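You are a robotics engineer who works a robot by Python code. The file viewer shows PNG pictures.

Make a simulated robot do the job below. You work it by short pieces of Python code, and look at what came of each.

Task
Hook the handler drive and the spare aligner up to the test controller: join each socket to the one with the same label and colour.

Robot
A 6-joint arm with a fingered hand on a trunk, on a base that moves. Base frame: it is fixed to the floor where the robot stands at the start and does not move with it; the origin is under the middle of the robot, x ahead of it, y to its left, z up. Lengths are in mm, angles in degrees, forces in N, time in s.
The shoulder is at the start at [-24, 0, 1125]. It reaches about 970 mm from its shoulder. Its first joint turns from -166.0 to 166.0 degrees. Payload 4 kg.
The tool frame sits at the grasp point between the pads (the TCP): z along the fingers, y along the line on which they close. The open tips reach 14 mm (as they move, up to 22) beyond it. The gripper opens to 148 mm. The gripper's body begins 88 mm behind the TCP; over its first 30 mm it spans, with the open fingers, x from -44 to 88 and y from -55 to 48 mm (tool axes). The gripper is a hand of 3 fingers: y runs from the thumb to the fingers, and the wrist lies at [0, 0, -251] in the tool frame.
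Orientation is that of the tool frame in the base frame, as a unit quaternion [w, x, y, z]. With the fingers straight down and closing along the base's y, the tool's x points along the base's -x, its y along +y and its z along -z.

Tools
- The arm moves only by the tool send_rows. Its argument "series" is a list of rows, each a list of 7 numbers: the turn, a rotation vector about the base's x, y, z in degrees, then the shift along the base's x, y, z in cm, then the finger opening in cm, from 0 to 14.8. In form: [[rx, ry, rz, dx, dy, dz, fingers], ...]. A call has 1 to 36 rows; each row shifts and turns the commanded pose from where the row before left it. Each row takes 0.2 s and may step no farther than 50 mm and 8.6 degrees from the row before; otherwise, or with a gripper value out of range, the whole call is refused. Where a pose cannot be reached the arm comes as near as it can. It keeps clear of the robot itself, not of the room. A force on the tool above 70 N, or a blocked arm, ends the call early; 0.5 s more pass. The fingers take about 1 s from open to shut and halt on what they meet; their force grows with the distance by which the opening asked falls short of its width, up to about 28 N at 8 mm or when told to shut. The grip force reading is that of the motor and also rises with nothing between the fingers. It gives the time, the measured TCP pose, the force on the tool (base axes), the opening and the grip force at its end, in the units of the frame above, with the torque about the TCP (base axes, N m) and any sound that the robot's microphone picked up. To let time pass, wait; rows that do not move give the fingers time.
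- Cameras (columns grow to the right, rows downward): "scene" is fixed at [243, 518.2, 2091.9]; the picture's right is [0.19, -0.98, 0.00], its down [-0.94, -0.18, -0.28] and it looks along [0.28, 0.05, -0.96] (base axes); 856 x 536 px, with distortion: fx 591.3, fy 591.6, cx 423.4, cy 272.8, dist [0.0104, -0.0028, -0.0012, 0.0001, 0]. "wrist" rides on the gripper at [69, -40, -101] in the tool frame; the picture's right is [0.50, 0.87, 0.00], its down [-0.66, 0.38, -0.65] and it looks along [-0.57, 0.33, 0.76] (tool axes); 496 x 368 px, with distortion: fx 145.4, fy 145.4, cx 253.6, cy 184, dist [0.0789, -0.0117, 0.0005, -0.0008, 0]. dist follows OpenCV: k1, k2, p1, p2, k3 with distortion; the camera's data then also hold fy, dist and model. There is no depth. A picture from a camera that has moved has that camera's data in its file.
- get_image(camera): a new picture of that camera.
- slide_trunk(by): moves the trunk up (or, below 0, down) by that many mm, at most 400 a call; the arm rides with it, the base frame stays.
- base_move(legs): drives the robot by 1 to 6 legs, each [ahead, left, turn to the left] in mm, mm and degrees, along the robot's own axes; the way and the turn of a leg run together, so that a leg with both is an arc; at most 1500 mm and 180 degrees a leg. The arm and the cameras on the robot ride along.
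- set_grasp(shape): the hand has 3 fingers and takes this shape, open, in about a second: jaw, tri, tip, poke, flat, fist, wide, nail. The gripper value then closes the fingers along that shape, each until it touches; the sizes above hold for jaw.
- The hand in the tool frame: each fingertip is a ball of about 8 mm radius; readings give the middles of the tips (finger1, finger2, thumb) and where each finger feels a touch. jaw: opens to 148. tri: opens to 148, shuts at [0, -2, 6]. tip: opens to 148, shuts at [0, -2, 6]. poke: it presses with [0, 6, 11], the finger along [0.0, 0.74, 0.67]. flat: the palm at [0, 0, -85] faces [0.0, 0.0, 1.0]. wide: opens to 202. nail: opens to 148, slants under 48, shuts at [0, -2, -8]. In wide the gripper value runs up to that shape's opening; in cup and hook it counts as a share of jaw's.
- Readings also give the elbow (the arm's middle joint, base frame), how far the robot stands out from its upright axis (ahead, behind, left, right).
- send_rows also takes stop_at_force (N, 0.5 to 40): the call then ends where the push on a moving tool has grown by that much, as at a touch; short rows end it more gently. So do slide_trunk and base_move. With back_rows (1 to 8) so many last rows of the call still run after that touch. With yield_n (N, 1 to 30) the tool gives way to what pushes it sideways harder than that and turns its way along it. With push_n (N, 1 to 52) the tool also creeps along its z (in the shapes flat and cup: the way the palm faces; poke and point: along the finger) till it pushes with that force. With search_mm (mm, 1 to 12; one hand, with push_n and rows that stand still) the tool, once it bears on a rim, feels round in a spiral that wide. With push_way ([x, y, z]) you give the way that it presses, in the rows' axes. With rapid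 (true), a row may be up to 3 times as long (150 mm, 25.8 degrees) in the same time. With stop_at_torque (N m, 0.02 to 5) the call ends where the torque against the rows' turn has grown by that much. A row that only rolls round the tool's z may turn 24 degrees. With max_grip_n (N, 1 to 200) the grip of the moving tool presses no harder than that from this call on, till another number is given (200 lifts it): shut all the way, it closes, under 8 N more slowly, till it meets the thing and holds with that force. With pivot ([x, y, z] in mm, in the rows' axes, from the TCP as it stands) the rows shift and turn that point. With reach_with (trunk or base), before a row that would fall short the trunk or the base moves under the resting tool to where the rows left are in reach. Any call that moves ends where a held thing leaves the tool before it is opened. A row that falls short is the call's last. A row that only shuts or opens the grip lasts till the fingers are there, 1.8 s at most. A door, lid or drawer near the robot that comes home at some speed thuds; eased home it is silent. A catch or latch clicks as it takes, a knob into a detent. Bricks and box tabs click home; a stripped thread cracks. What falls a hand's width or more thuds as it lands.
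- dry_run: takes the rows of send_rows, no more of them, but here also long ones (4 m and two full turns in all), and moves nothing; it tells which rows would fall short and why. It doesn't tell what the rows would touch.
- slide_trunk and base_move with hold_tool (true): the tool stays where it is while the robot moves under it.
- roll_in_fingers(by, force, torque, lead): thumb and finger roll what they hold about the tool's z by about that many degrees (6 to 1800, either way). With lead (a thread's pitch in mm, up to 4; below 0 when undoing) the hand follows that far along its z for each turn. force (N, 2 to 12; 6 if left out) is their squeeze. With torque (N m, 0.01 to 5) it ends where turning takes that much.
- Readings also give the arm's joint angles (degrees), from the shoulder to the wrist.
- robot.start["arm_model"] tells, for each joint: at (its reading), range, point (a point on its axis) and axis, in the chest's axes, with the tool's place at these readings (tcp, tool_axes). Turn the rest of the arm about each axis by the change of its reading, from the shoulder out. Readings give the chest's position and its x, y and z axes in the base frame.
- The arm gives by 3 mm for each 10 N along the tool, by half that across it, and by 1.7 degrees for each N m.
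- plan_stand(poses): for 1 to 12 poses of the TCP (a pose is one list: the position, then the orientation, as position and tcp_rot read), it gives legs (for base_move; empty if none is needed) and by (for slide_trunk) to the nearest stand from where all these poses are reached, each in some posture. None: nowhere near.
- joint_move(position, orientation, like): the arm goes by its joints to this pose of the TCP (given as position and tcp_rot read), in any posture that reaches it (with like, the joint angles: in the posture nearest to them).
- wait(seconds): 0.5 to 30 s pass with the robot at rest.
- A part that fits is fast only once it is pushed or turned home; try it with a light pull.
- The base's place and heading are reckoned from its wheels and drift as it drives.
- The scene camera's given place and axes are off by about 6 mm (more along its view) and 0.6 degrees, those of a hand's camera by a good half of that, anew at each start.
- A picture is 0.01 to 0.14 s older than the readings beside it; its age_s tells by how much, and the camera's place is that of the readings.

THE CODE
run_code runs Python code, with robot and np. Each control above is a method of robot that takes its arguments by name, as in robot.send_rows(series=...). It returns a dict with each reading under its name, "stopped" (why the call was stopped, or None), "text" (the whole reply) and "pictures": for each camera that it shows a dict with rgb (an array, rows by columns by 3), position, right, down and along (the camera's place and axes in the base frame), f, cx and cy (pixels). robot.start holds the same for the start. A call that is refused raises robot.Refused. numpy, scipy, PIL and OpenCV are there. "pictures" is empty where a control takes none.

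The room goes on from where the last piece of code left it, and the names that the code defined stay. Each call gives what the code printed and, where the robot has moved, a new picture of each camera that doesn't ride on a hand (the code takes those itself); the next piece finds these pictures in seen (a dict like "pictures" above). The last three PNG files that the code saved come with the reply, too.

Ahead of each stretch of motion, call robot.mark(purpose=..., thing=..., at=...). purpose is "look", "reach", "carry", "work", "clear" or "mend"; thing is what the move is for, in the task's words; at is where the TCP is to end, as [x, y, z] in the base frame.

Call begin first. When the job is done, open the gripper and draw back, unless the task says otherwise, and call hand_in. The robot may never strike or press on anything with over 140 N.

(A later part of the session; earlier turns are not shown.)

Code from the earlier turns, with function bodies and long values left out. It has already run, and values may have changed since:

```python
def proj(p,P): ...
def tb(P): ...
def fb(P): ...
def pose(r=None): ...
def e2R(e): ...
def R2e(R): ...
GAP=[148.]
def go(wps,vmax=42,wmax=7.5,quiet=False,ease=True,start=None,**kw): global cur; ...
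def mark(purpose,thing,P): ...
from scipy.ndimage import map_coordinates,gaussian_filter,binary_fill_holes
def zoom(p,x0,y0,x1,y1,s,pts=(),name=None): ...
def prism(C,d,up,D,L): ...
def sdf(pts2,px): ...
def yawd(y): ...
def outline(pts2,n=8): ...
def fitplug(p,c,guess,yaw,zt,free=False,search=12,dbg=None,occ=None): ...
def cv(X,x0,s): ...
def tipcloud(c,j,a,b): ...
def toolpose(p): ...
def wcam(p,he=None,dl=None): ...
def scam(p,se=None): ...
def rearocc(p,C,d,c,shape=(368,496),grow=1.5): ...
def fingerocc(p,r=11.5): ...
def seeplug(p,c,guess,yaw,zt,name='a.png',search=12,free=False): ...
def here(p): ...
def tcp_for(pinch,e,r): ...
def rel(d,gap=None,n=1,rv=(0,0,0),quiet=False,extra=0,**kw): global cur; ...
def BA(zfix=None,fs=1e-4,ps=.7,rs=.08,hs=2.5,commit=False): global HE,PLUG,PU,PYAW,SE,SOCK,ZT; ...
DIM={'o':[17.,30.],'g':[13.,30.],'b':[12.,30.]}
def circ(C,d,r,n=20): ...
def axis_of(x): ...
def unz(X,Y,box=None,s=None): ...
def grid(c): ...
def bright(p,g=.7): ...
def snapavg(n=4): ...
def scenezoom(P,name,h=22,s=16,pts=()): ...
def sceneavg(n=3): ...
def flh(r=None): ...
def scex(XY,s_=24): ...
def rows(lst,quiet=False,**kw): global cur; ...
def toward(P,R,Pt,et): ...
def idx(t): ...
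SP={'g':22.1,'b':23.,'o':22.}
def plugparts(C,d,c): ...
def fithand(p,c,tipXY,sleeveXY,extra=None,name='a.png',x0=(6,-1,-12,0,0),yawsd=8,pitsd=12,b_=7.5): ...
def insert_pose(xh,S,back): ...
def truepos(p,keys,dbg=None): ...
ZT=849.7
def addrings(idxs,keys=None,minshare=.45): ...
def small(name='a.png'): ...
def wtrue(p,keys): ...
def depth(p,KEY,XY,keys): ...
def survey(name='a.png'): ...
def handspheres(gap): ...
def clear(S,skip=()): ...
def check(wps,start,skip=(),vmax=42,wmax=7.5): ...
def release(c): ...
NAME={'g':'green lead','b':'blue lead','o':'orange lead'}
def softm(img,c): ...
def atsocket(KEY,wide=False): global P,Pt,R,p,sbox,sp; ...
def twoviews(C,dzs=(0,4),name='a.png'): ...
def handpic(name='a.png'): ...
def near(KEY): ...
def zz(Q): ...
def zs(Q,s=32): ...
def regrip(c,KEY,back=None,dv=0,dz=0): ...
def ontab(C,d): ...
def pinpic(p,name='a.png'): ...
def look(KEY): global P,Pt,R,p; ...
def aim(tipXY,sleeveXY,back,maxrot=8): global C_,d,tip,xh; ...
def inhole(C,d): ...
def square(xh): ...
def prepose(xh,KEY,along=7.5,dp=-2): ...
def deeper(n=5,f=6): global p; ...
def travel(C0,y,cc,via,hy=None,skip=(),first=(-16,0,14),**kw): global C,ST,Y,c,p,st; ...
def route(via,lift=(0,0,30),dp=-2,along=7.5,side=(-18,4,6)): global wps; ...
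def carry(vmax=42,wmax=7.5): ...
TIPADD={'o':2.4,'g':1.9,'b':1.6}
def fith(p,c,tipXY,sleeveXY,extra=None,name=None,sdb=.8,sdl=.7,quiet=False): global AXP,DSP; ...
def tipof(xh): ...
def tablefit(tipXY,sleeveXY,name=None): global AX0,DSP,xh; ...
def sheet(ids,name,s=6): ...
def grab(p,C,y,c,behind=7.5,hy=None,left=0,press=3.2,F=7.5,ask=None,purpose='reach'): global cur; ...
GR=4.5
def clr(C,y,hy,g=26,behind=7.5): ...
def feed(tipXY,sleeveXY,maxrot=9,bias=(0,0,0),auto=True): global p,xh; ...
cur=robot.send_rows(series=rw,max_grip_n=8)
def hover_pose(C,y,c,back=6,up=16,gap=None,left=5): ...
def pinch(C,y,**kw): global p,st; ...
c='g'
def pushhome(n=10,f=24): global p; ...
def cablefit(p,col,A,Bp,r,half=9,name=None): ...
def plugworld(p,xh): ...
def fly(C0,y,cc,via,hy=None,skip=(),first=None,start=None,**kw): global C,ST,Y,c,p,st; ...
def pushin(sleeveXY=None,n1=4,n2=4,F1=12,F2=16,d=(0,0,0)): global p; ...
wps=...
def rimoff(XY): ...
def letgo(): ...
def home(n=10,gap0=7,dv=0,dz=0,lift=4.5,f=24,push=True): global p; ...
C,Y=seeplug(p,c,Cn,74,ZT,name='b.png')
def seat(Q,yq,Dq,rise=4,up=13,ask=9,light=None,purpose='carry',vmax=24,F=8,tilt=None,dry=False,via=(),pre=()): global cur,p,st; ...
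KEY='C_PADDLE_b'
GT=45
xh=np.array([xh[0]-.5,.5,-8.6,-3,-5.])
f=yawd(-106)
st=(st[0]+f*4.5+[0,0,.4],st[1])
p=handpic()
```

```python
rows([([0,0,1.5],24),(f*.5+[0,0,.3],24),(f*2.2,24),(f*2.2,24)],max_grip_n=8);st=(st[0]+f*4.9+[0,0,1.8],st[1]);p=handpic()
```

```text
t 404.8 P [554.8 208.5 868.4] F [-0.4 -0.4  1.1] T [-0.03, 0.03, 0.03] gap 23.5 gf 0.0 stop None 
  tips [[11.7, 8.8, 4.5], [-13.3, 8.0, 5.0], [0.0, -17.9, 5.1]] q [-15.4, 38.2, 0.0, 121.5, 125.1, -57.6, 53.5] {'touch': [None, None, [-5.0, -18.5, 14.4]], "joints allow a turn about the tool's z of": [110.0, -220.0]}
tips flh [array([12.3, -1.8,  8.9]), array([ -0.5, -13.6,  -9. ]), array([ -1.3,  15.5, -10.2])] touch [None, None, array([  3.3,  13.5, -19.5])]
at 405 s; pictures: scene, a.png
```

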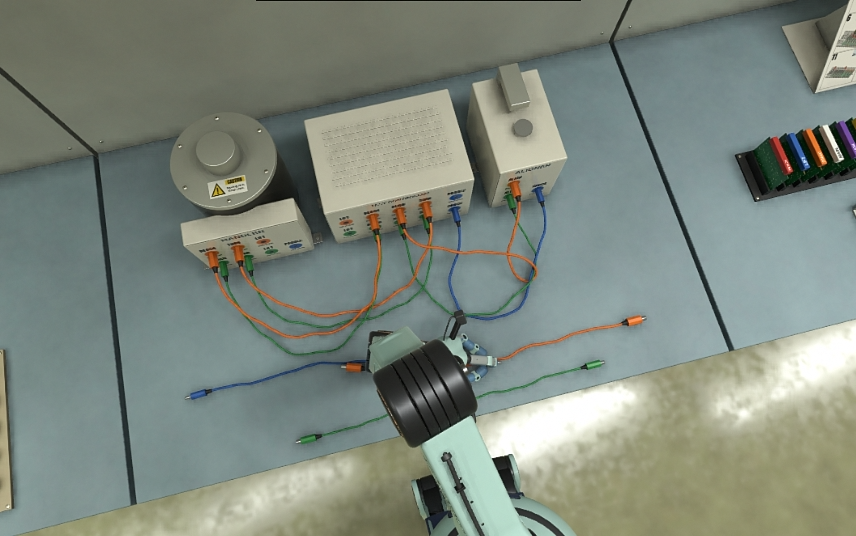

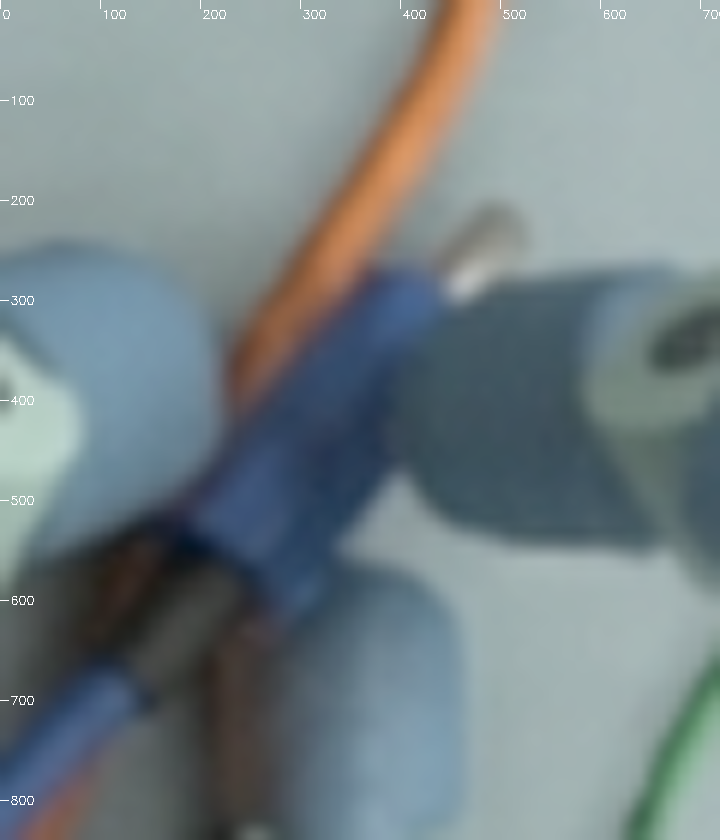

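```python
AX0=np.array([.6,-7.8]);xh=fith(p,c,(497,235),(128,690),sdb=1.2);print(plugworld(p,xh),here(p)[0])
rows([([0,0,-.8],13),([0,0,-.6],8.5),([0,0,.2],8.5)],max_grip_n=8);st=(st[0]+[0,0,-1.2],st[1]);p=handpic()
```

```text
centre [ 7.6  0.7 -7.8] yaw,pitch [-1.1  1.1] dSP -0.0 nose [34.6  0.2 -7.3] axis at pinch [ 0.8 -7.9] from rear 7.7 res [ 0.   0.   0.   0.   0.2 -0.1 -0.1  0.1 -0. ]
(array([553.9, 201.2, 860.5]), array([-0.3, -1. , -0.1])) [554.6 208.4 868.7]
t 406.2 P [556.  209.  869.3] F [-0.7 -0.8  1.5] T [-0.03, -0.01, -0.03] gap 16.5 gf 5.4 stop None 
  tips [[10.6, 5.2, 3.6], [-9.8, 7.2, 4.9], [-0.7, -15.4, 4.6]] q [-15.3, 38.4, 0.0, 121.3, 125.1, -57.7, 53.4] {'touch': [[5.4, 2.8, 9.6], [-7.0, 2.7, 4.6], [-2.8, -10.2, 5.1]], "joints allow a turn about the tool's z of": [110.0, -220.0]}
tips flh [array([10. ,  0.8,  7.2]), array([  1. , -11.1,  -6.9]), array([-1.3, 13. , -9.4])] touch [array([11.3,  0.3, -0.9]), array([ 0.8, -5.8, -6.5]), array([-0.5,  7.4, -9.1])]
at 406 s; pictures: scene, a.png
```

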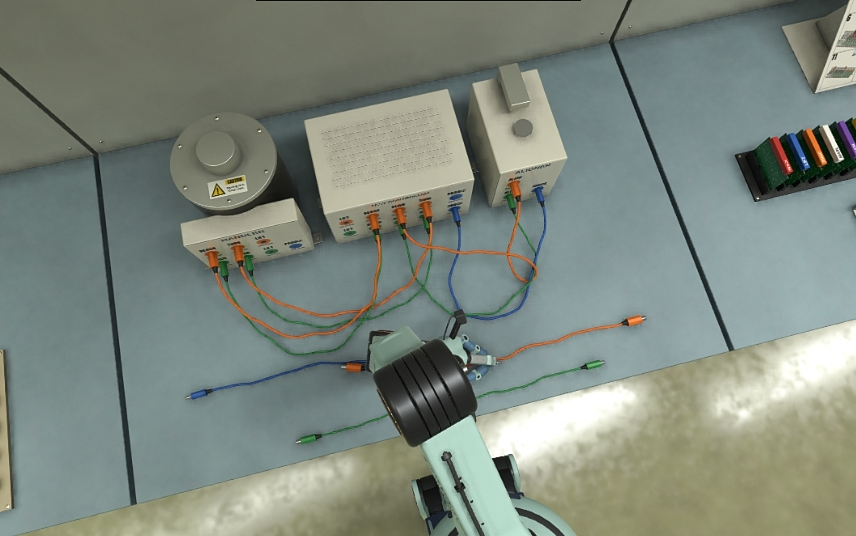

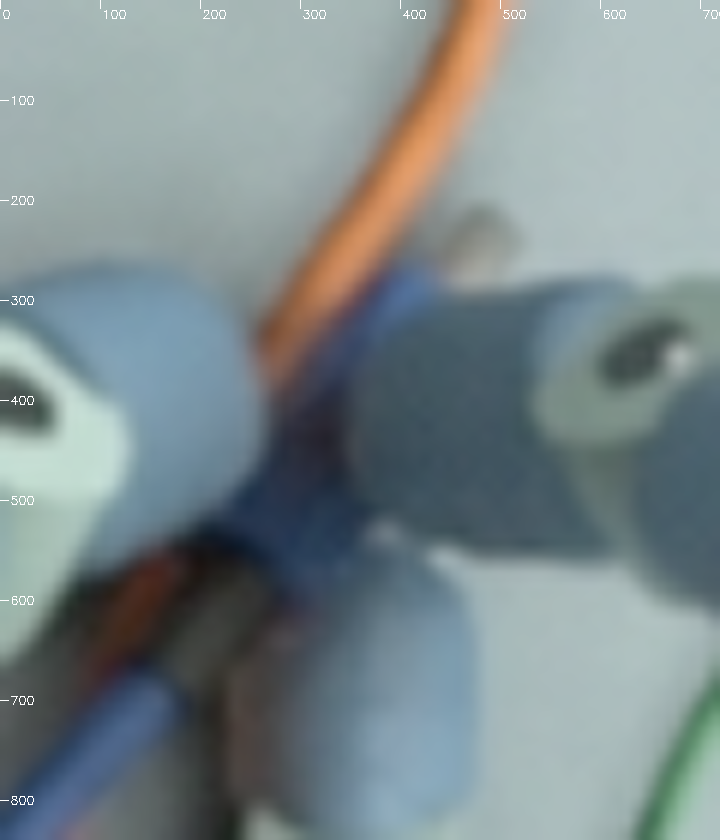

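```python
xh=np.array([7.8,.3,-9.,-3,-5.]);DSP=0
j,cl=route([(578,115,930,-93,53),(665,102,1010,-52,60),(765,160,1020,-10,60)],lift=(0,-8,30),dp=0,side=(-20,0,9),along=10)
if j[0]<26 and j[1]<1 and cl['panel']>4 and cl['plugs']>2:
    mark('carry',NAME[c],wps[-1][0]);go(wps,40,8.2,start=st,max_grip_n=8.5);flh();look(KEY)
```

```text
[839.4 189.4 978.1] [ 3. 58.  0.]
19 rows; joint step,err,min q5,q 13.0 0.0 34.0 [ 14.  29. 118. -27. -34.  76.] {'panel': 24, 'table': 12, 'plugs': 23}
t 410.2 P [838.7 189.7 975.5] F [-0.   0.1  0. ] T [-0.01, -0.03, -0.03] gap 16.6 gf 6.1 stop None 
  tips [[8.5, 4.0, 3.3], [-10.5, 5.4, 4.8], [-0.7, -15.4, 4.6]] q [13.8, 29.1, 0.0, 117.9, -26.8, -34.4, 75.3] {'touch': [[4.2, 1.5, 6.5], [-7.6, 2.1, 5.4], [-2.9, -11.5, 5.1]], "joints allow a turn about the tool's z of": [90.0, -250.0]}
tips flh [array([8.3, 0.8, 5.5]), array([-0. , -9.9, -8. ]), array([-1.3, 13. , -9.4])] touch [array([ 7.8,  0.8, -0.4]), array([ 1. , -5.6, -7.7]), array([-0.9,  8.5, -9.7])]
true [839.7 189.5 974.7] [-0.3 -0.  -0.3] ['C_PADDLE_b'] [-0.1  0. ]
at 410 s; pictures: scene, a.png
```

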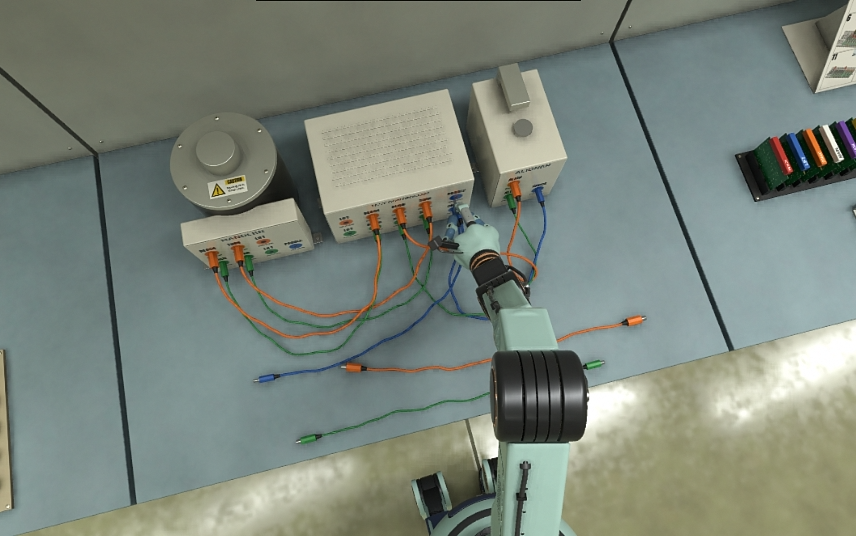

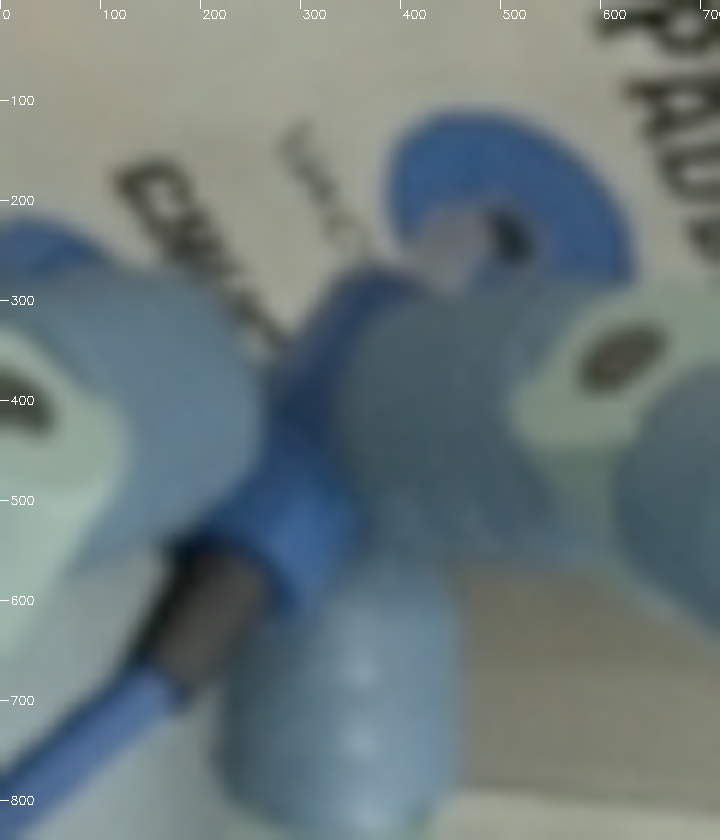

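```python
SP['b']=26.2;AX0=np.array([1.3,-8.2]);feed((460,238),(162,688))
```

```text
centre [ 8.5  0.5 -8.6] yaw,pitch [-0.3 -6.4] dSP -0.0 nose [ 34.5   0.4 -11.5] axis at pinch [ 0.6 -7.7] from rear 6.8 res [-0.1 -0.1 -0.3 -0.2 -0.9  0.6 -0.  -0.5 -0. ]
tip-S [-6.6  5.5  2.4] dir [1.0, 0.05, -0.03] move [ 4.7 -4.5 -0.6] [ 0. -0. -0.]
t 411.5 P [846.6 185.7 972.7] F [-4.2 -0.   0.1] T [0.04, 0.01, -0.01] gap 16.7 gf 8.4 stop None 
  tips [[8.5, 4.0, 3.3], [-11.8, 5.9, 3.7], [-0.7, -15.4, 4.6]] q [14.1, 30.0, 0.0, 116.2, -27.8, -33.7, 76.3] {'touch': [[4.9, 1.3, 9.9], [-7.9, 0.5, 5.1], [-3.3, -11.3, 4.7]], "joints allow a turn about the tool's z of": [90.0, -250.0]}
tips flh [array([8.3, 0.8, 5.5]), array([ -1.4, -11. ,  -8. ]), array([-1.3, 13. , -9.4])] touch [array([10.9,  1.3, -2. ]), array([ 0.1, -4.4, -8.3]), array([-1.4,  8.1, -9.6])]
at 411 s; pictures: scene, a.png
```

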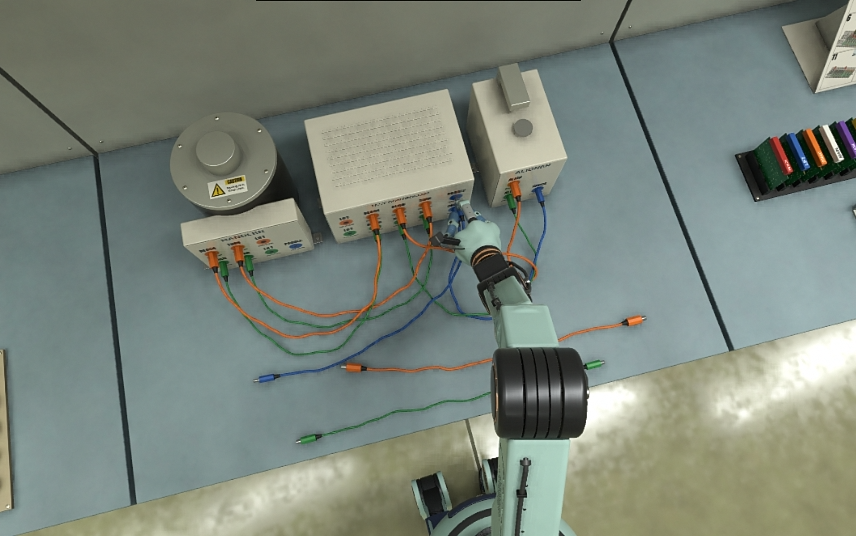

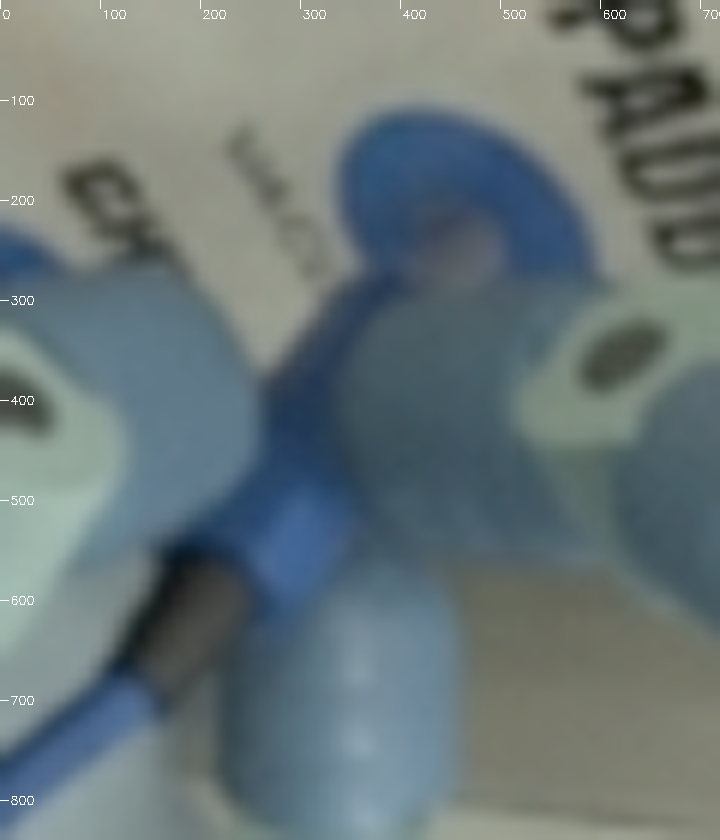

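```python
import inspect
print(depth(p,KEY,(140,692),[KEY]))
```

```text
(np.float64(13.3), array([-1.2,  0.8]))
at 411 s; pictures: none, as the robot has not moved
```

View /tmp/a.png

```text
The path /tmp/a.png does not exist. Please provide a valid path.
```

```python
import os;print(os.getcwd())
p=handpic();print(rimoff((465,245)), TIPADD, tb(cur['contact_force']))
print(DIM)
```

```text
/workdir/runs/start0
[-1.6  0.4  1.4] {'o': 2.4, 'g': 1.9, 'b': 1.6} [-4.2 -0.   0.1]
{'o': [17.0, 30.0], 'g': [13.0, 30.0], 'b': [12.0, 30.0]}
at 411 s; pictures: a.png
```

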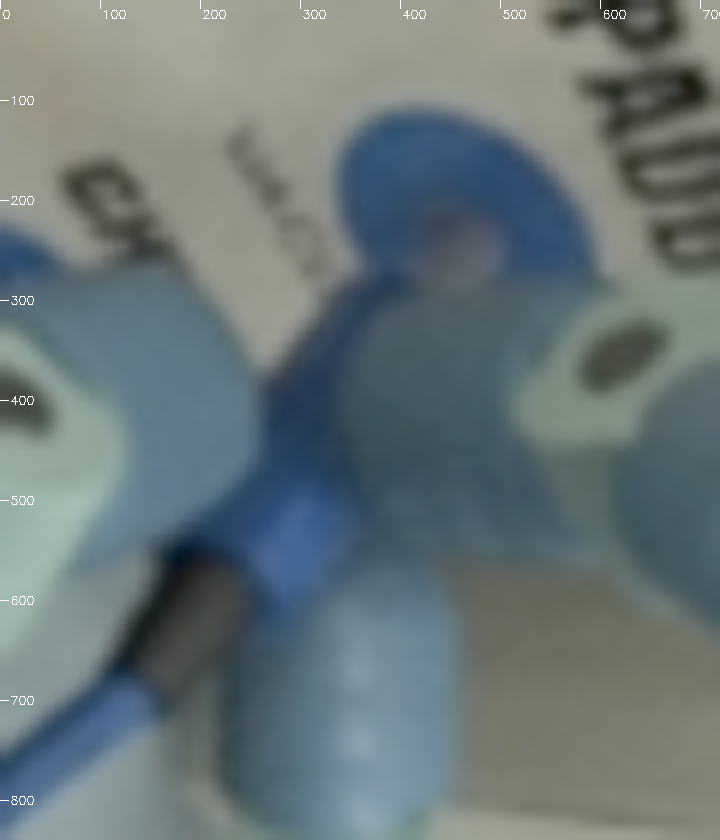

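```python
mark('work',NAME[c],SOCK[KEY]+[-22,0,8])
pushin(None,n1=4,n2=5)
```

```text
t 412.6 P [854.5 185.5 975.3] F [-7.4 -0.4 -0.3] T [-0.04, 0.02, -0.01] gap 16.6 gf 12.3 stop None 
  tips [[7.0, 3.1, 2.3], [-11.8, 5.9, 3.7], [-0.7, -15.4, 4.6]] q [13.9, 30.6, 0.0, 114.5, -28.2, -32.7, 76.9] {'touch': [[4.4, 1.6, 10.2], [-8.1, 1.2, 4.5], [-2.8, -11.1, 3.2]], "joints allow a turn about the tool's z of": [90.0, -250.0]}
tips flh [array([6.4, 0.8, 4.7]), array([ -1.4, -11. ,  -8. ]), array([-1.3, 13. , -9.4])] touch [array([10.9,  0.8, -2.5]), array([-0.3, -5.1, -7.8]), array([-2.2,  8.2, -8.3])]
t 414.1 P [861.8 185.9 974.5] F [-10.3   0.2   3. ] T [-0.0, -0.05, -0.03] gap 17.9 gf 16.3 stop None 
  tips [[7.2, 2.7, 2.6], [-10.6, 5.1, 4.8], [-0.8, -15.3, 3.7]] q [13.8, 31.5, 0.0, 113.0, -28.6, -32.2, 77.5] {'touch': [[4.1, 1.8, 10.9], [-8.2, 1.2, 3.6], [-2.5, -10.7, 4.4]], "joints allow a turn about the tool's z of": [90.0, -250.0], 'heard': 'snap'}
tips flh [array([6.6, 1.3, 4.5]), array([-0.2, -9.7, -8.2]), array([-2.1, 12.9, -8.9])] touch [array([11.4,  0.5, -3. ]), array([-1. , -5.1, -7.4]), array([-1. ,  8. , -8.6])]
HOME C_PADDLE_b 15
at 414 s; pictures: scene, b.png, a.png
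```

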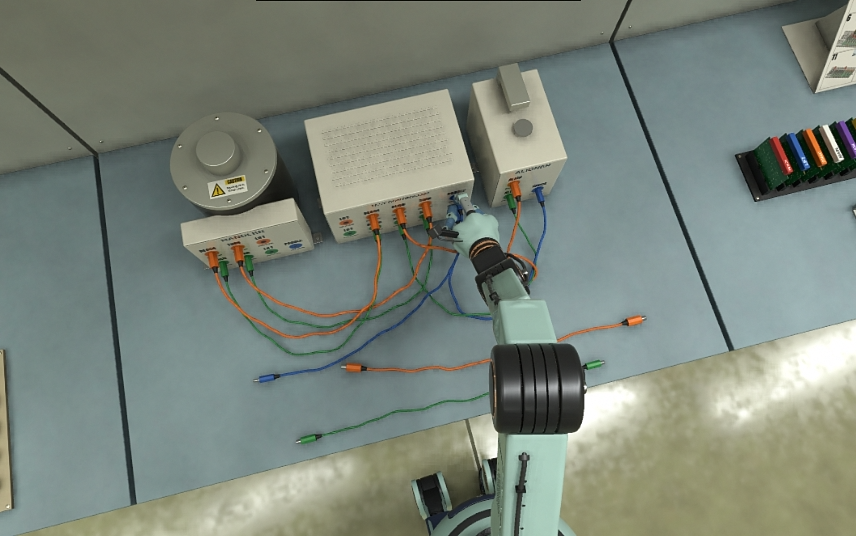

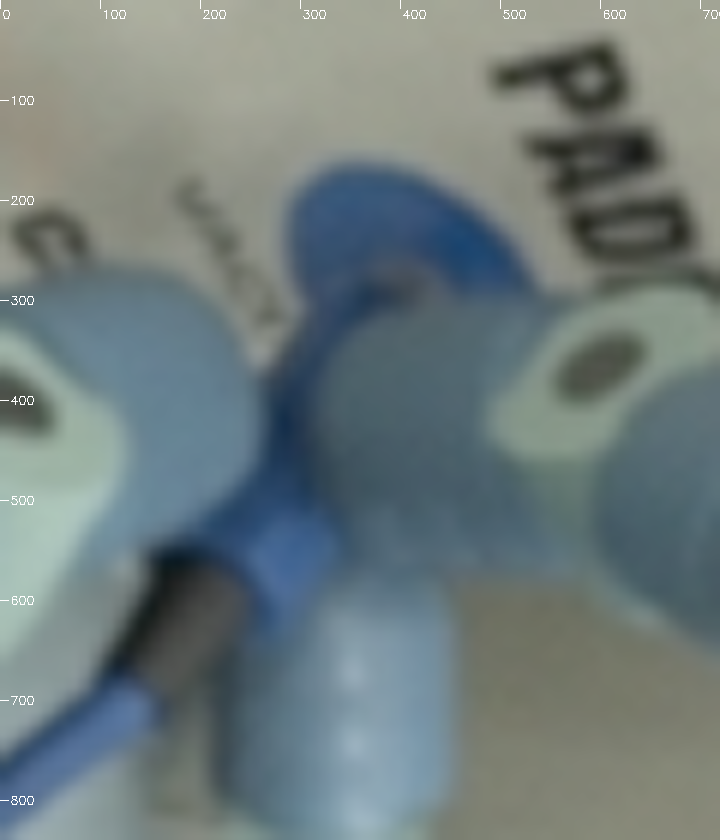

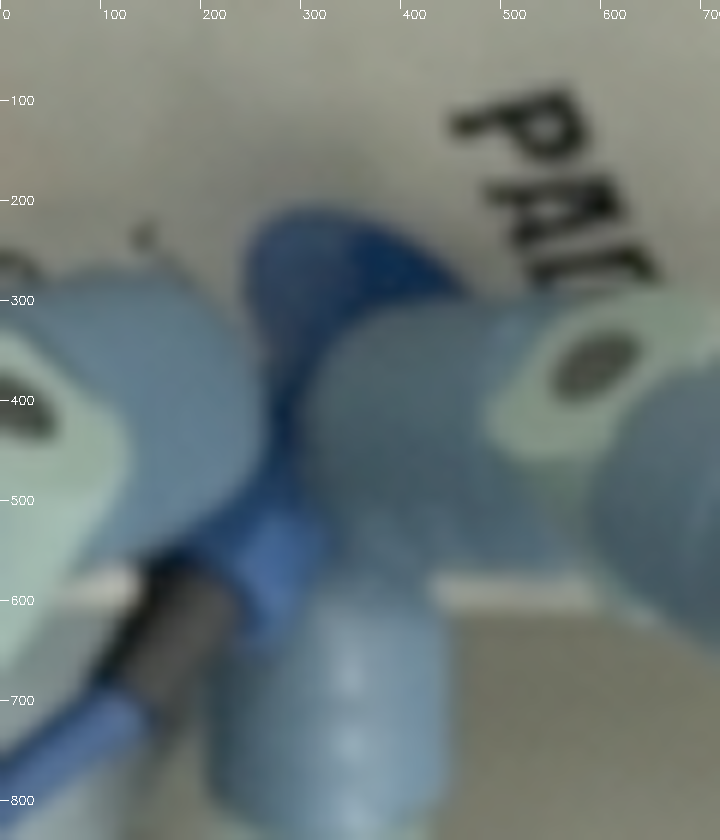

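```python
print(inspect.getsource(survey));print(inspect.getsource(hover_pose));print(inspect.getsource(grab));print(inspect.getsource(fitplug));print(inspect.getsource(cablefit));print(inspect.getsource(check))
survey('s.png')
```

```text
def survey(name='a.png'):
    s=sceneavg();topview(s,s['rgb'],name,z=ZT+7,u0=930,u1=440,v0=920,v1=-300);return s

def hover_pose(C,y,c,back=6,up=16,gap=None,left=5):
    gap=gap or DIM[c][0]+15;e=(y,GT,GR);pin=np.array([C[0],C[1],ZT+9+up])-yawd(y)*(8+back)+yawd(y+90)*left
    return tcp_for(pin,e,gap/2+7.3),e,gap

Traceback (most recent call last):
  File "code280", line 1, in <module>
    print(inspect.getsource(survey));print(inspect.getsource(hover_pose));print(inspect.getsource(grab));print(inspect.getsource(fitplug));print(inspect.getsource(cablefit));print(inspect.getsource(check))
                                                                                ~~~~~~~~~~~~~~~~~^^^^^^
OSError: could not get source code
at 414 s; pictures: none, as the robot has not moved
```

```python
sc=survey('s.png')
```

```text
(p, C, y, c, behind=7.5, hy=None, left=0, press=3.2, F=7.5, ask=None, purpose='reach')
at 414 s; pictures: s.png
```

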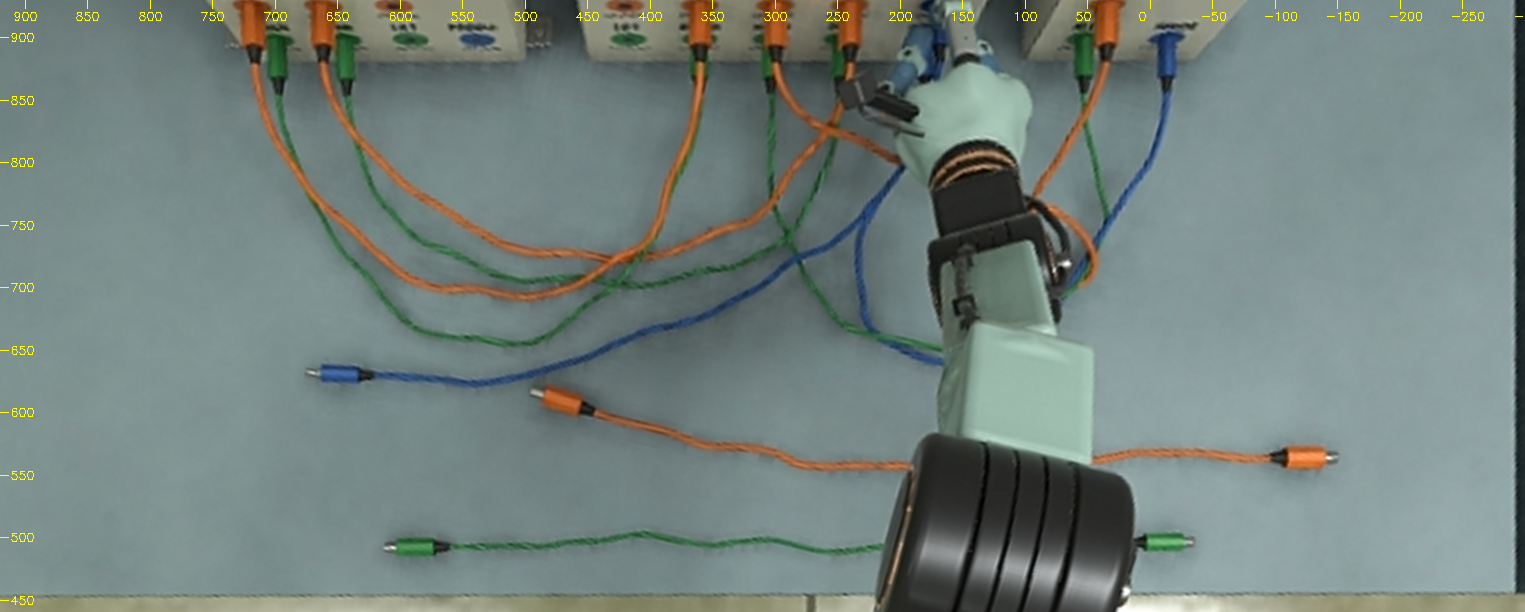

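```python
d=[];C0,y0,_,rms=fitplug(scam(sc) if False else sc,'b',(631,647),88,ZT,dbg=d);print(C0,y0,rms)
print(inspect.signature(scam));print(GT,GR)
```

```text
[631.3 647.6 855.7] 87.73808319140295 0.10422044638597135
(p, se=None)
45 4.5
at 414 s; pictures: none, as the robot has not moved
```

```python
GT=51
letgo()
fly(C0,y0,'b',[(770,260,1015,12,54),(655,500,960,68,52)],first=(-22,2,14),gap=26)
print(pose()[0],R2e(pose()[1]))
```

```text
let go [853.4 185.6 975.4] [ 1.  -0.  -0.7]
17 rows; joint step,err,min q5,q 7.0 0.0 29.0 [-20.  40. 112. -91. -45.  93.] {'panel': 16, 'table': 16, 'plugs': 21}
t 418.9 P [630.8 633.6 887.9] F [ 0.4 -0.2 -0.5] T [0.01, -0.0, 0.02] gap 24.3 gf 0.1 stop None 
  tips [[18.5, 10.2, 5.7], [-18.8, 9.6, 6.4], [0.1, -21.1, 5.9]] q [-19.4, 39.7, 0.0, 111.5, -91.6, -45.4, 93.9] {"joints allow a turn about the tool's z of": [70.0, -260.0]}
plug [631.3 648.7 855.7] 86.4 [] 0.074
[630.8 633.6 887.9] [88.  51.   4.5]
at 419 s; pictures: scene, b.png, w.png
```

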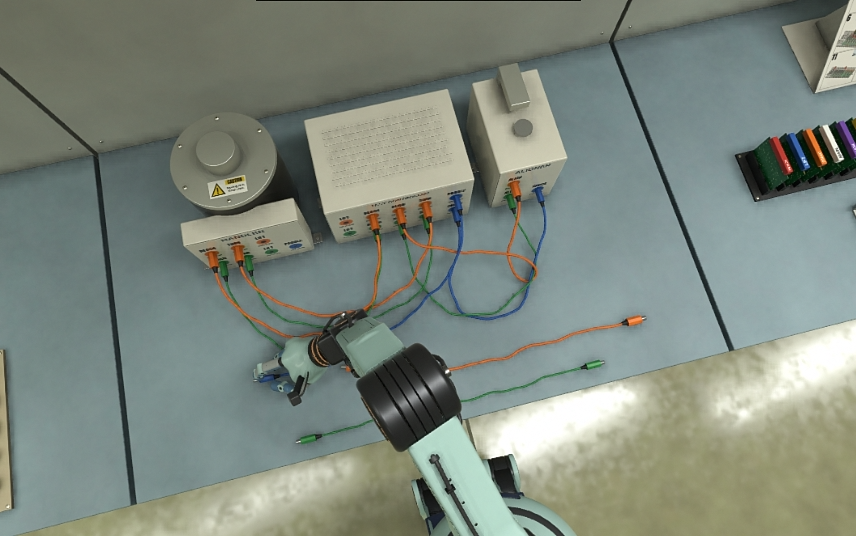

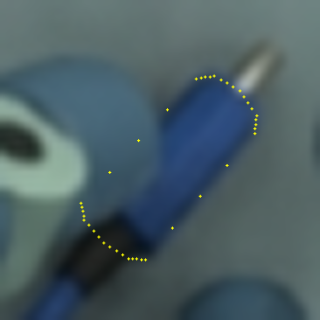

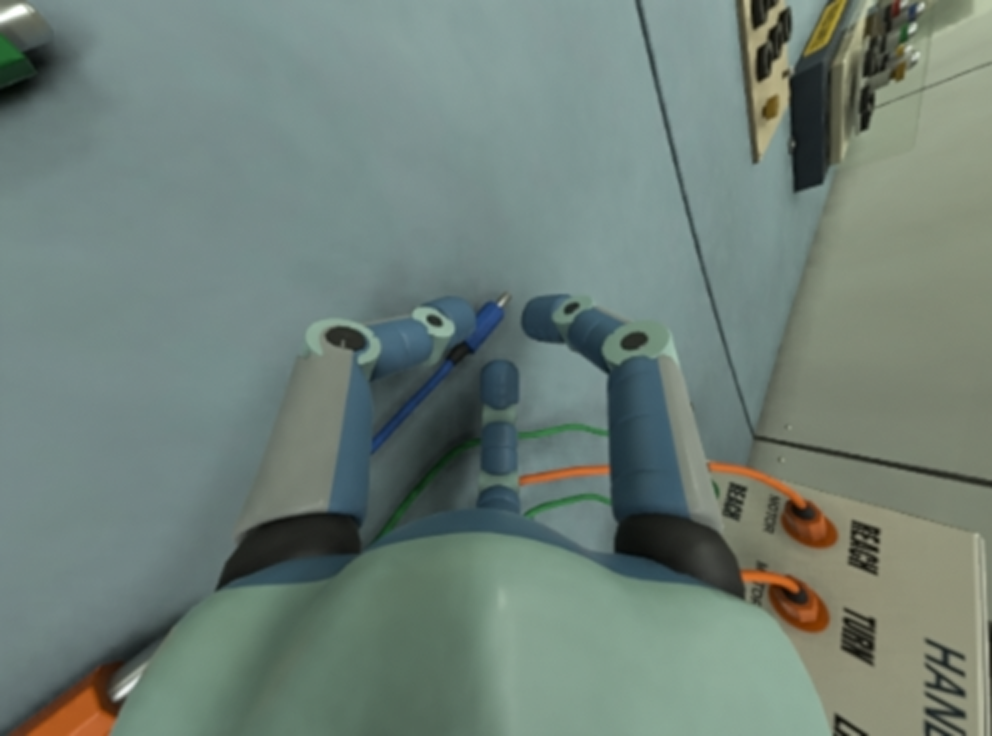

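```python
KEY='H_PADDLE_b';w=wcam(p)
for A,Bq in [((655,520),(662,580)),((662,580),(715,632))]:
    print(cablefit(w,'g',A,Bq,2,half=12).round(1).tolist());print(cablefit(sc,'g',A,Bq,2,half=12).round(1).tolist())
GAP[0]=23
pinch(C+[0,.3,0],87,ask=14.5,press=3.2,F=8,behind=6.5)
```

```text
[[659.5, 519.5, 10.8], [660.8, 524.4, 10.1], [663.3, 529.1, 8.9], [666.3, 533.8, 5.1], [659.0, 539.7, 2.1], [660.5, 544.5, 4.4], [660.8, 549.5, 5.0], [660.9, 554.5, 5.1], [661.3, 559.5, 5.1], [662.0, 564.5, 4.9], [662.8, 569.4, 5.3], [663.6, 574.4, 5.4], [664.5, 579.3, 5.0]]
[[656.8, 519.8, 4.9], [657.3, 524.8, 4.6], [658.2, 529.7, 4.0], [659.3, 534.6, 4.1], [660.5, 539.5, 4.7], [660.4, 544.5, 3.9], [660.8, 549.5, 4.8], [660.7, 554.6, 3.6], [661.6, 559.5, 4.0], [662.2, 564.5, 3.9], [663.0, 569.4, 3.7], [664.0, 574.3, 3.5], [665.0, 579.2, 3.8]]
[[664.2, 577.7, 6.1], [665.6, 583.4, 6.1], [667.7, 588.5, 6.2], [670.3, 593.0, 5.4], [673.2, 597.1, 5.1], [676.9, 600.5, 3.8], [704.8, 622.1, 3.7], [709.0, 624.9, 3.9], [713.2, 627.8, 4.1]]
[[664.5, 577.4, 4.4], [666.1, 583.0, 4.0], [668.1, 588.0, 4.3], [670.9, 592.3, 4.3], [674.1, 596.2, 4.0], [677.4, 600.0, 4.1], [680.8, 603.7, 4.3], [684.4, 607.2, 4.4], [688.1, 610.6, 4.3], [691.9, 613.8, 4.4], [696.0, 616.7, 4.1], [700.1, 619.7, 4.5], [704.1, 622.7, 4.5], [708.1, 625.8, 5.0], [711.7, 629.3, 4.8]]
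t 420.8 P [630.  642.8 867.3] F [-0.8 -0.8  2.4] T [0.0, 0.08, 0.01] gap 16.0 gf 8.0 stop None 
  tips [[6.8, 3.9, 2.5], [-10.1, 9.1, 3.8], [0.5, -13.9, 5.1]] q [-20.4, 42.9, 0.0, 110.7, -87.6, -44.8, 91.2] {'touch': [None, [-8.3, 2.9, 5.2], [-4.3, -10.5, 8.5]], "joints allow a turn about the tool's z of": [80.0, -260.0]}
tips flh [array([6.7, 0. , 4.8]), array([  0.5, -12.9,  -5.6]), array([ 0.2, 12.3, -8.3])] touch [None, array([ 0.7, -6.7, -7.7]), array([  1.4,   6.9, -12.3])]
at 421 s; pictures: scene, a.png
```

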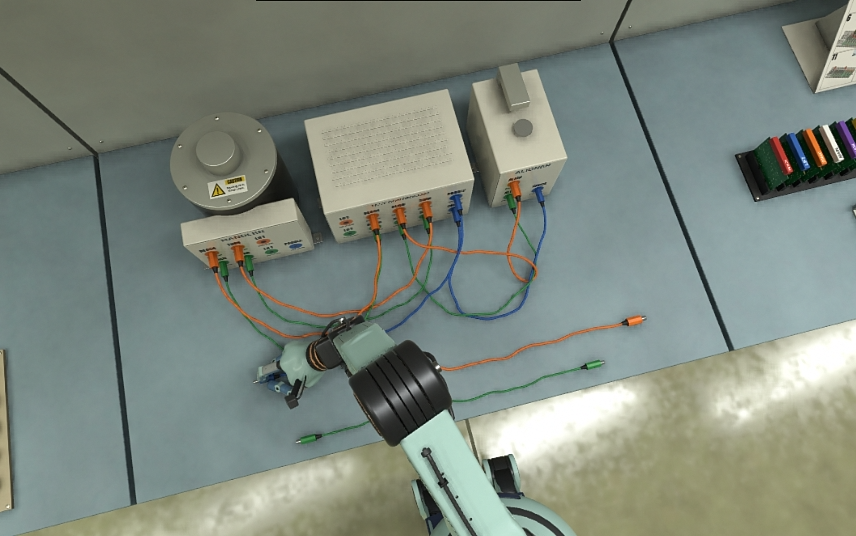

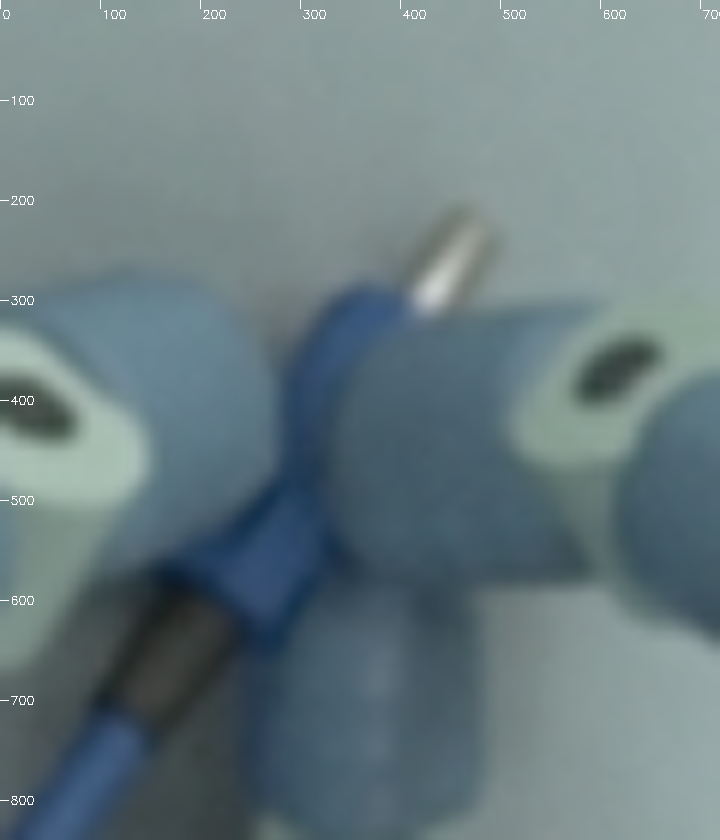

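```python
tablefit((472,222),(122,725),'b.png')
print(cablefit(sc,'o',(695,540),(712,600),2.7,half=12).round(1).tolist())
print(cablefit(sc,'o',(712,600),(760,655),2.7,half=12).round(1).tolist())
print(cablefit(w,'o',(695,540),(712,600),2.7,half=16).round(1).tolist())
```

```text
centre [  6.6  -0.1 -10.1] yaw,pitch [4.2 2.2] dSP 2.1 nose [34.2  1.9 -9.1] axis at pinch [ -0.6 -10.4] from rear 8.7 res [-0.5  0.4  0.3 -0.4 -0.1  0.1  0.4  0.2  1.8  0.4  0.6]
[[699.9, 538.6, 6.0], [700.1, 543.7, 6.4], [700.3, 548.9, 6.5], [700.3, 554.1, 7.2], [699.9, 559.4, 7.0], [700.1, 564.5, 6.3], [700.6, 569.6, 5.6], [701.7, 574.5, 5.4], [703.0, 579.3, 5.6], [704.5, 584.1, 6.0], [706.6, 588.7, 6.4], [708.4, 593.4, 6.4], [710.8, 597.9, 6.7]]
[[712.1, 599.9, 6.5], [715.2, 603.8, 6.2], [718.5, 607.6, 6.1], [721.9, 611.3, 6.5], [725.2, 615.1, 6.5], [728.4, 618.9, 6.0], [731.6, 622.7, 5.7], [735.0, 626.4, 6.2], [738.7, 629.8, 6.3], [742.2, 633.3, 6.2], [745.7, 636.9, 6.4], [749.0, 640.7, 6.6], [752.2, 644.5, 6.5], [755.4, 648.4, 6.3], [758.6, 652.2, 6.4]]
[]
at 421 s; pictures: b.png
```

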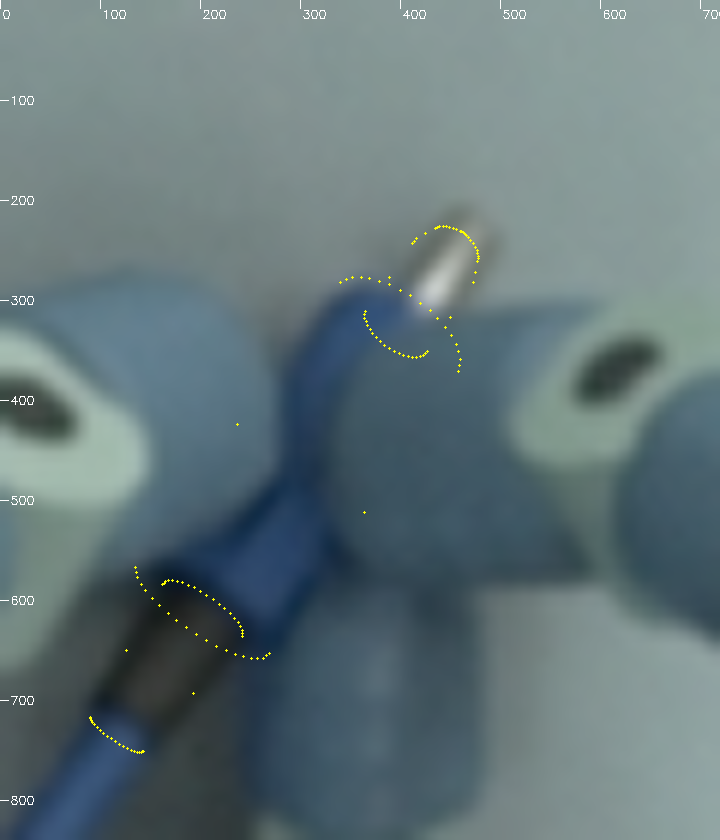

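```python
Mo=softm(w['rgb'],'o');Mg=softm(w['rgb'],'g')
cs=tb(np.array(sc['position']))
def heights(pts,M,r):
    out=[]
    for u,v,_ in pts:
        P0=np.array([u,v,ZT+r]);hs=np.arange(-4,60,.5);Q=P0+(cs-P0)/(cs[2]-P0[2])*hs[:,None]
        uv=proj(w,fb(Q));m=map_coordinates(M,[uv[:,1],uv[:,0]],order=1)
        if m.max()>.3:
            i=np.argmax(m>.3);j=i
            while j<len(m) and m[j]>.15:j+=1
            k=(m[i:j]**2@np.arange(i,j))/(m[i:j]**2).sum();out.append(Q[int(round(k))]-[0,0,ZT])
    return np.array(out).round(1)
print(heights(np.vstack([cablefit(sc,'o',(695,520),(712,600),2.7,half=12),cablefit(sc,'o',(712,600),(760,655),2.7,half=12)]),Mo,2.7))
print(heights(np.vstack([cablefit(sc,'g',(660,550),(666,585),2,half=12),cablefit(sc,'g',(666,585),(730,645),2,half=12)]),Mg,2))
cc_,rr_=handspheres(15)
for tl in (51,47,44):
    W=cc_@e2R((0,tl,GR)).T+[0,0,17.2];k=W[:,2]-rr_<14
    print(tl,np.c_[W[k],W[k,2]-rr_[k]].round(1).tolist())
```

```text
[[707.2 595.1  19.7]
 [708.4 596.9  18.7]
 [711.3 600.5  19.7]
 [714.  603.7  22.2]
 [716.7 606.8  24.7]
 [719.3 610.   27.2]
 [721.9 613.3  29.7]
 [724.3 616.4  32.7]
 [727.  619.5  35.2]
 [730.1 622.3  37.2]
 [732.9 625.2  39.7]
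 [735.5 628.   42.7]
 [738.2 631.2  44.7]
 [741.2 634.8  45.2]]
[[660.6 549.8   2.5]
 [660.7 554.9   2.5]
 [661.8 559.9   1.5]
 [662.2 564.8   2. ]
 [663.1 569.8   2. ]
 [664.  574.7   2. ]
 [665.2 579.7   1.5]
 [666.7 584.5   1.5]
 [666.7 584.5   1.5]
 [669.1 589.2   1.5]
 [672.2 593.5   1. ]
 [675.1 597.6   1. ]
 [678.7 601.5   0. ]
 [700.  619.4   7.5]
 [704.6 622.9   5. ]
 [708.3 625.8   6. ]
 [711.5 628.9   7.5]
 [714.8 632.3   8.5]
 [718.1 635.6   9.5]
 [721.2 639.   10.5]
 [724.4 642.4  11.5]]
51 [[0.0, -12.0, 6.7, -2.3], [-13.2, -25.9, 6.0, -3.0], [-27.8, -33.8, 11.6, 2.6], [-42.3, -41.8, 17.3, 6.3], [0.0, 13.5, 8.7, -0.3], [-13.2, 27.3, 10.2, 1.2], [-27.8, 34.3, 17.0, 8.0], [-42.3, 41.3, 23.8, 12.8]]
47 [[-0.7, -12.0, 6.7, -2.3], [-13.8, -25.9, 6.9, -2.1], [-27.9, -34.0, 13.6, 4.6], [-42.0, -42.0, 20.2, 9.2], [-0.7, 13.5, 8.7, -0.3], [-13.8, 27.2, 11.1, 2.1], [-27.9, 34.1, 18.9, 9.9]]
44 [[-1.2, -12.0, 6.8, -2.2], [-14.2, -26.0, 7.7, -1.3], [-27.9, -34.1, 15.0, 6.0], [-41.6, -42.2, 22.4, 11.4], [-1.2, 13.5, 8.8, -0.2], [-14.2, 27.2, 11.9, 2.9], [-27.9, 34.0, 20.4, 11.4]]
at 421 s; pictures: none, as the robot has not moved
```

```python
seat((666.5,584),53,4,up=15,tilt=49)
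```

```text
[665.7 582.4 866.1] [48.8 49.   4.5] 11 (np.float64(11.0), np.float64(0.0), np.float64(39.0), array([-23.,  36., 127., -33., -40.,  69.])) {'panel': 195, 'table': 1, 'plugs': 147}
t 423.4 P [662.2 582.9 868. ] F [0.2 0.7 3.2] T [0.04, 0.0, 0.03] gap 14.9 gf 0.1 stop None 
  tips [[10.9, 5.9, 3.6], [-12.1, 8.7, 5.2], [0.0, -14.8, 5.7]] q [-22.5, 37.2, 0.0, 127.0, -32.8, -40.1, 69.3] {'touch': [[7.3, 6.0, 13.2], [-9.0, 2.8, 4.8], [-4.1, -12.1, 10.3]], "joints allow a turn about the tool's z of": [100.0, -240.0]}
tips flh [array([10.3,  0.3,  7.7]), array([  0.5, -13.6,  -8. ]), array([ 0.1, 12.8, -9.3])] touch [array([16.2, -1.5, -0.5]), array([-0. , -6.9, -8. ]), array([  2.4,   8.4, -13.9])]
at 423 s; pictures: scene, a.png
```

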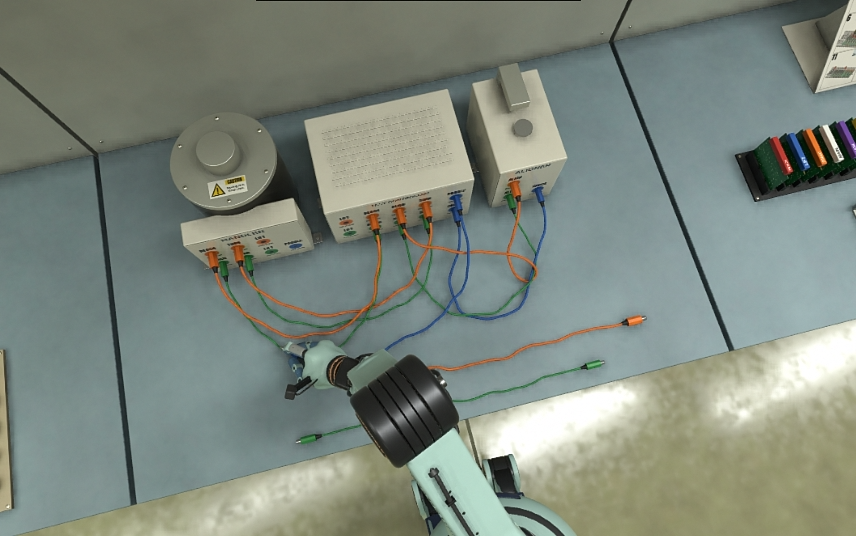

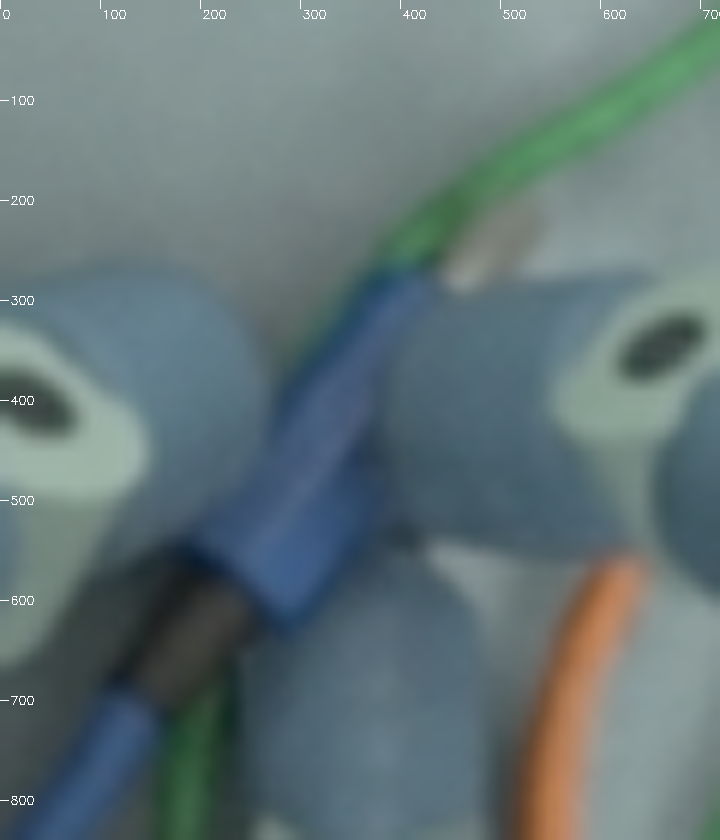

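```python
AX0=np.array([-.4,-8.0]);xh=fith(p,c,(520,215),(137,703),name='b.png',sdb=1.5)
```

```text
centre [ 7.9  0.  -7.2] yaw,pitch [2.5 5.6] dSP 0.0 nose [35.5  1.3 -4.6] axis at pinch [-0.3 -8. ] from rear 7.4 res [-0.   0.   0.  -0.   0.1  0.   0.3  0.4  0.1]
at 423 s; pictures: b.png
```

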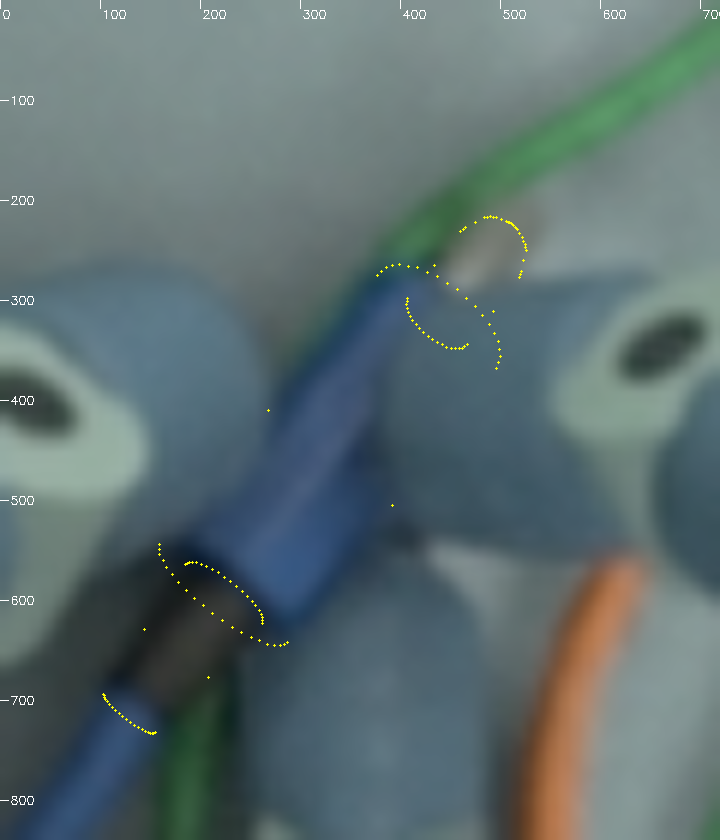

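```python
mark('carry',NAME[c],SOCK[KEY]+[-43,0,9])
rows([([0,0,0],9.)]*2,max_grip_n=8)
xh=np.array([8.3,0,-9,1,-4.]);DSP=0;GAP[0]=8.5
j,cl=route([(725,556,928,22,54)],lift=(3,-1,28),dp=0,side=(-20,2,8),along=9)
p=handpic()
```

```text
t 424.3 P [664.  581.8 868.4] F [ 0.8 -1.4  4.4] T [-0.02, -0.06, -0.04] gap 13.7 gf 7.9 stop None 
  tips [[8.8, 4.6, 2.7], [-10.9, 9.3, 5.2], [0.0, -12.5, 4.1]] q [-22.5, 37.1, 0.0, 127.2, -32.5, -40.3, 69.1] {'mean force': [0.73, 0.1, 3.72], 'touch': [[5.3, 6.3, 12.0], [-8.1, 4.0, 4.7], [-1.7, -6.9, 4.7]], "joints allow a turn about the tool's z of": [100.0, -240.0]}
tips flh [array([8.1, 0.4, 6.3]), array([  1.3, -13.5,  -7. ]), array([-0.5, 10.8, -7.5])] touch [array([14.2, -2.8, -1. ]), array([ 0.7, -7.5, -6.8]), array([ 0.8,  5.1, -6.8])]
[838.7 536.5 913. ] [-1. 57.  0.]
11 rows; joint step,err,min q5,q 15.0 0.0 36.0 [-31.  43. 104.  50. -39.  33.] {'panel': 24, 'table': 9, 'plugs': 52}
at 424 s; pictures: scene, a.png
```

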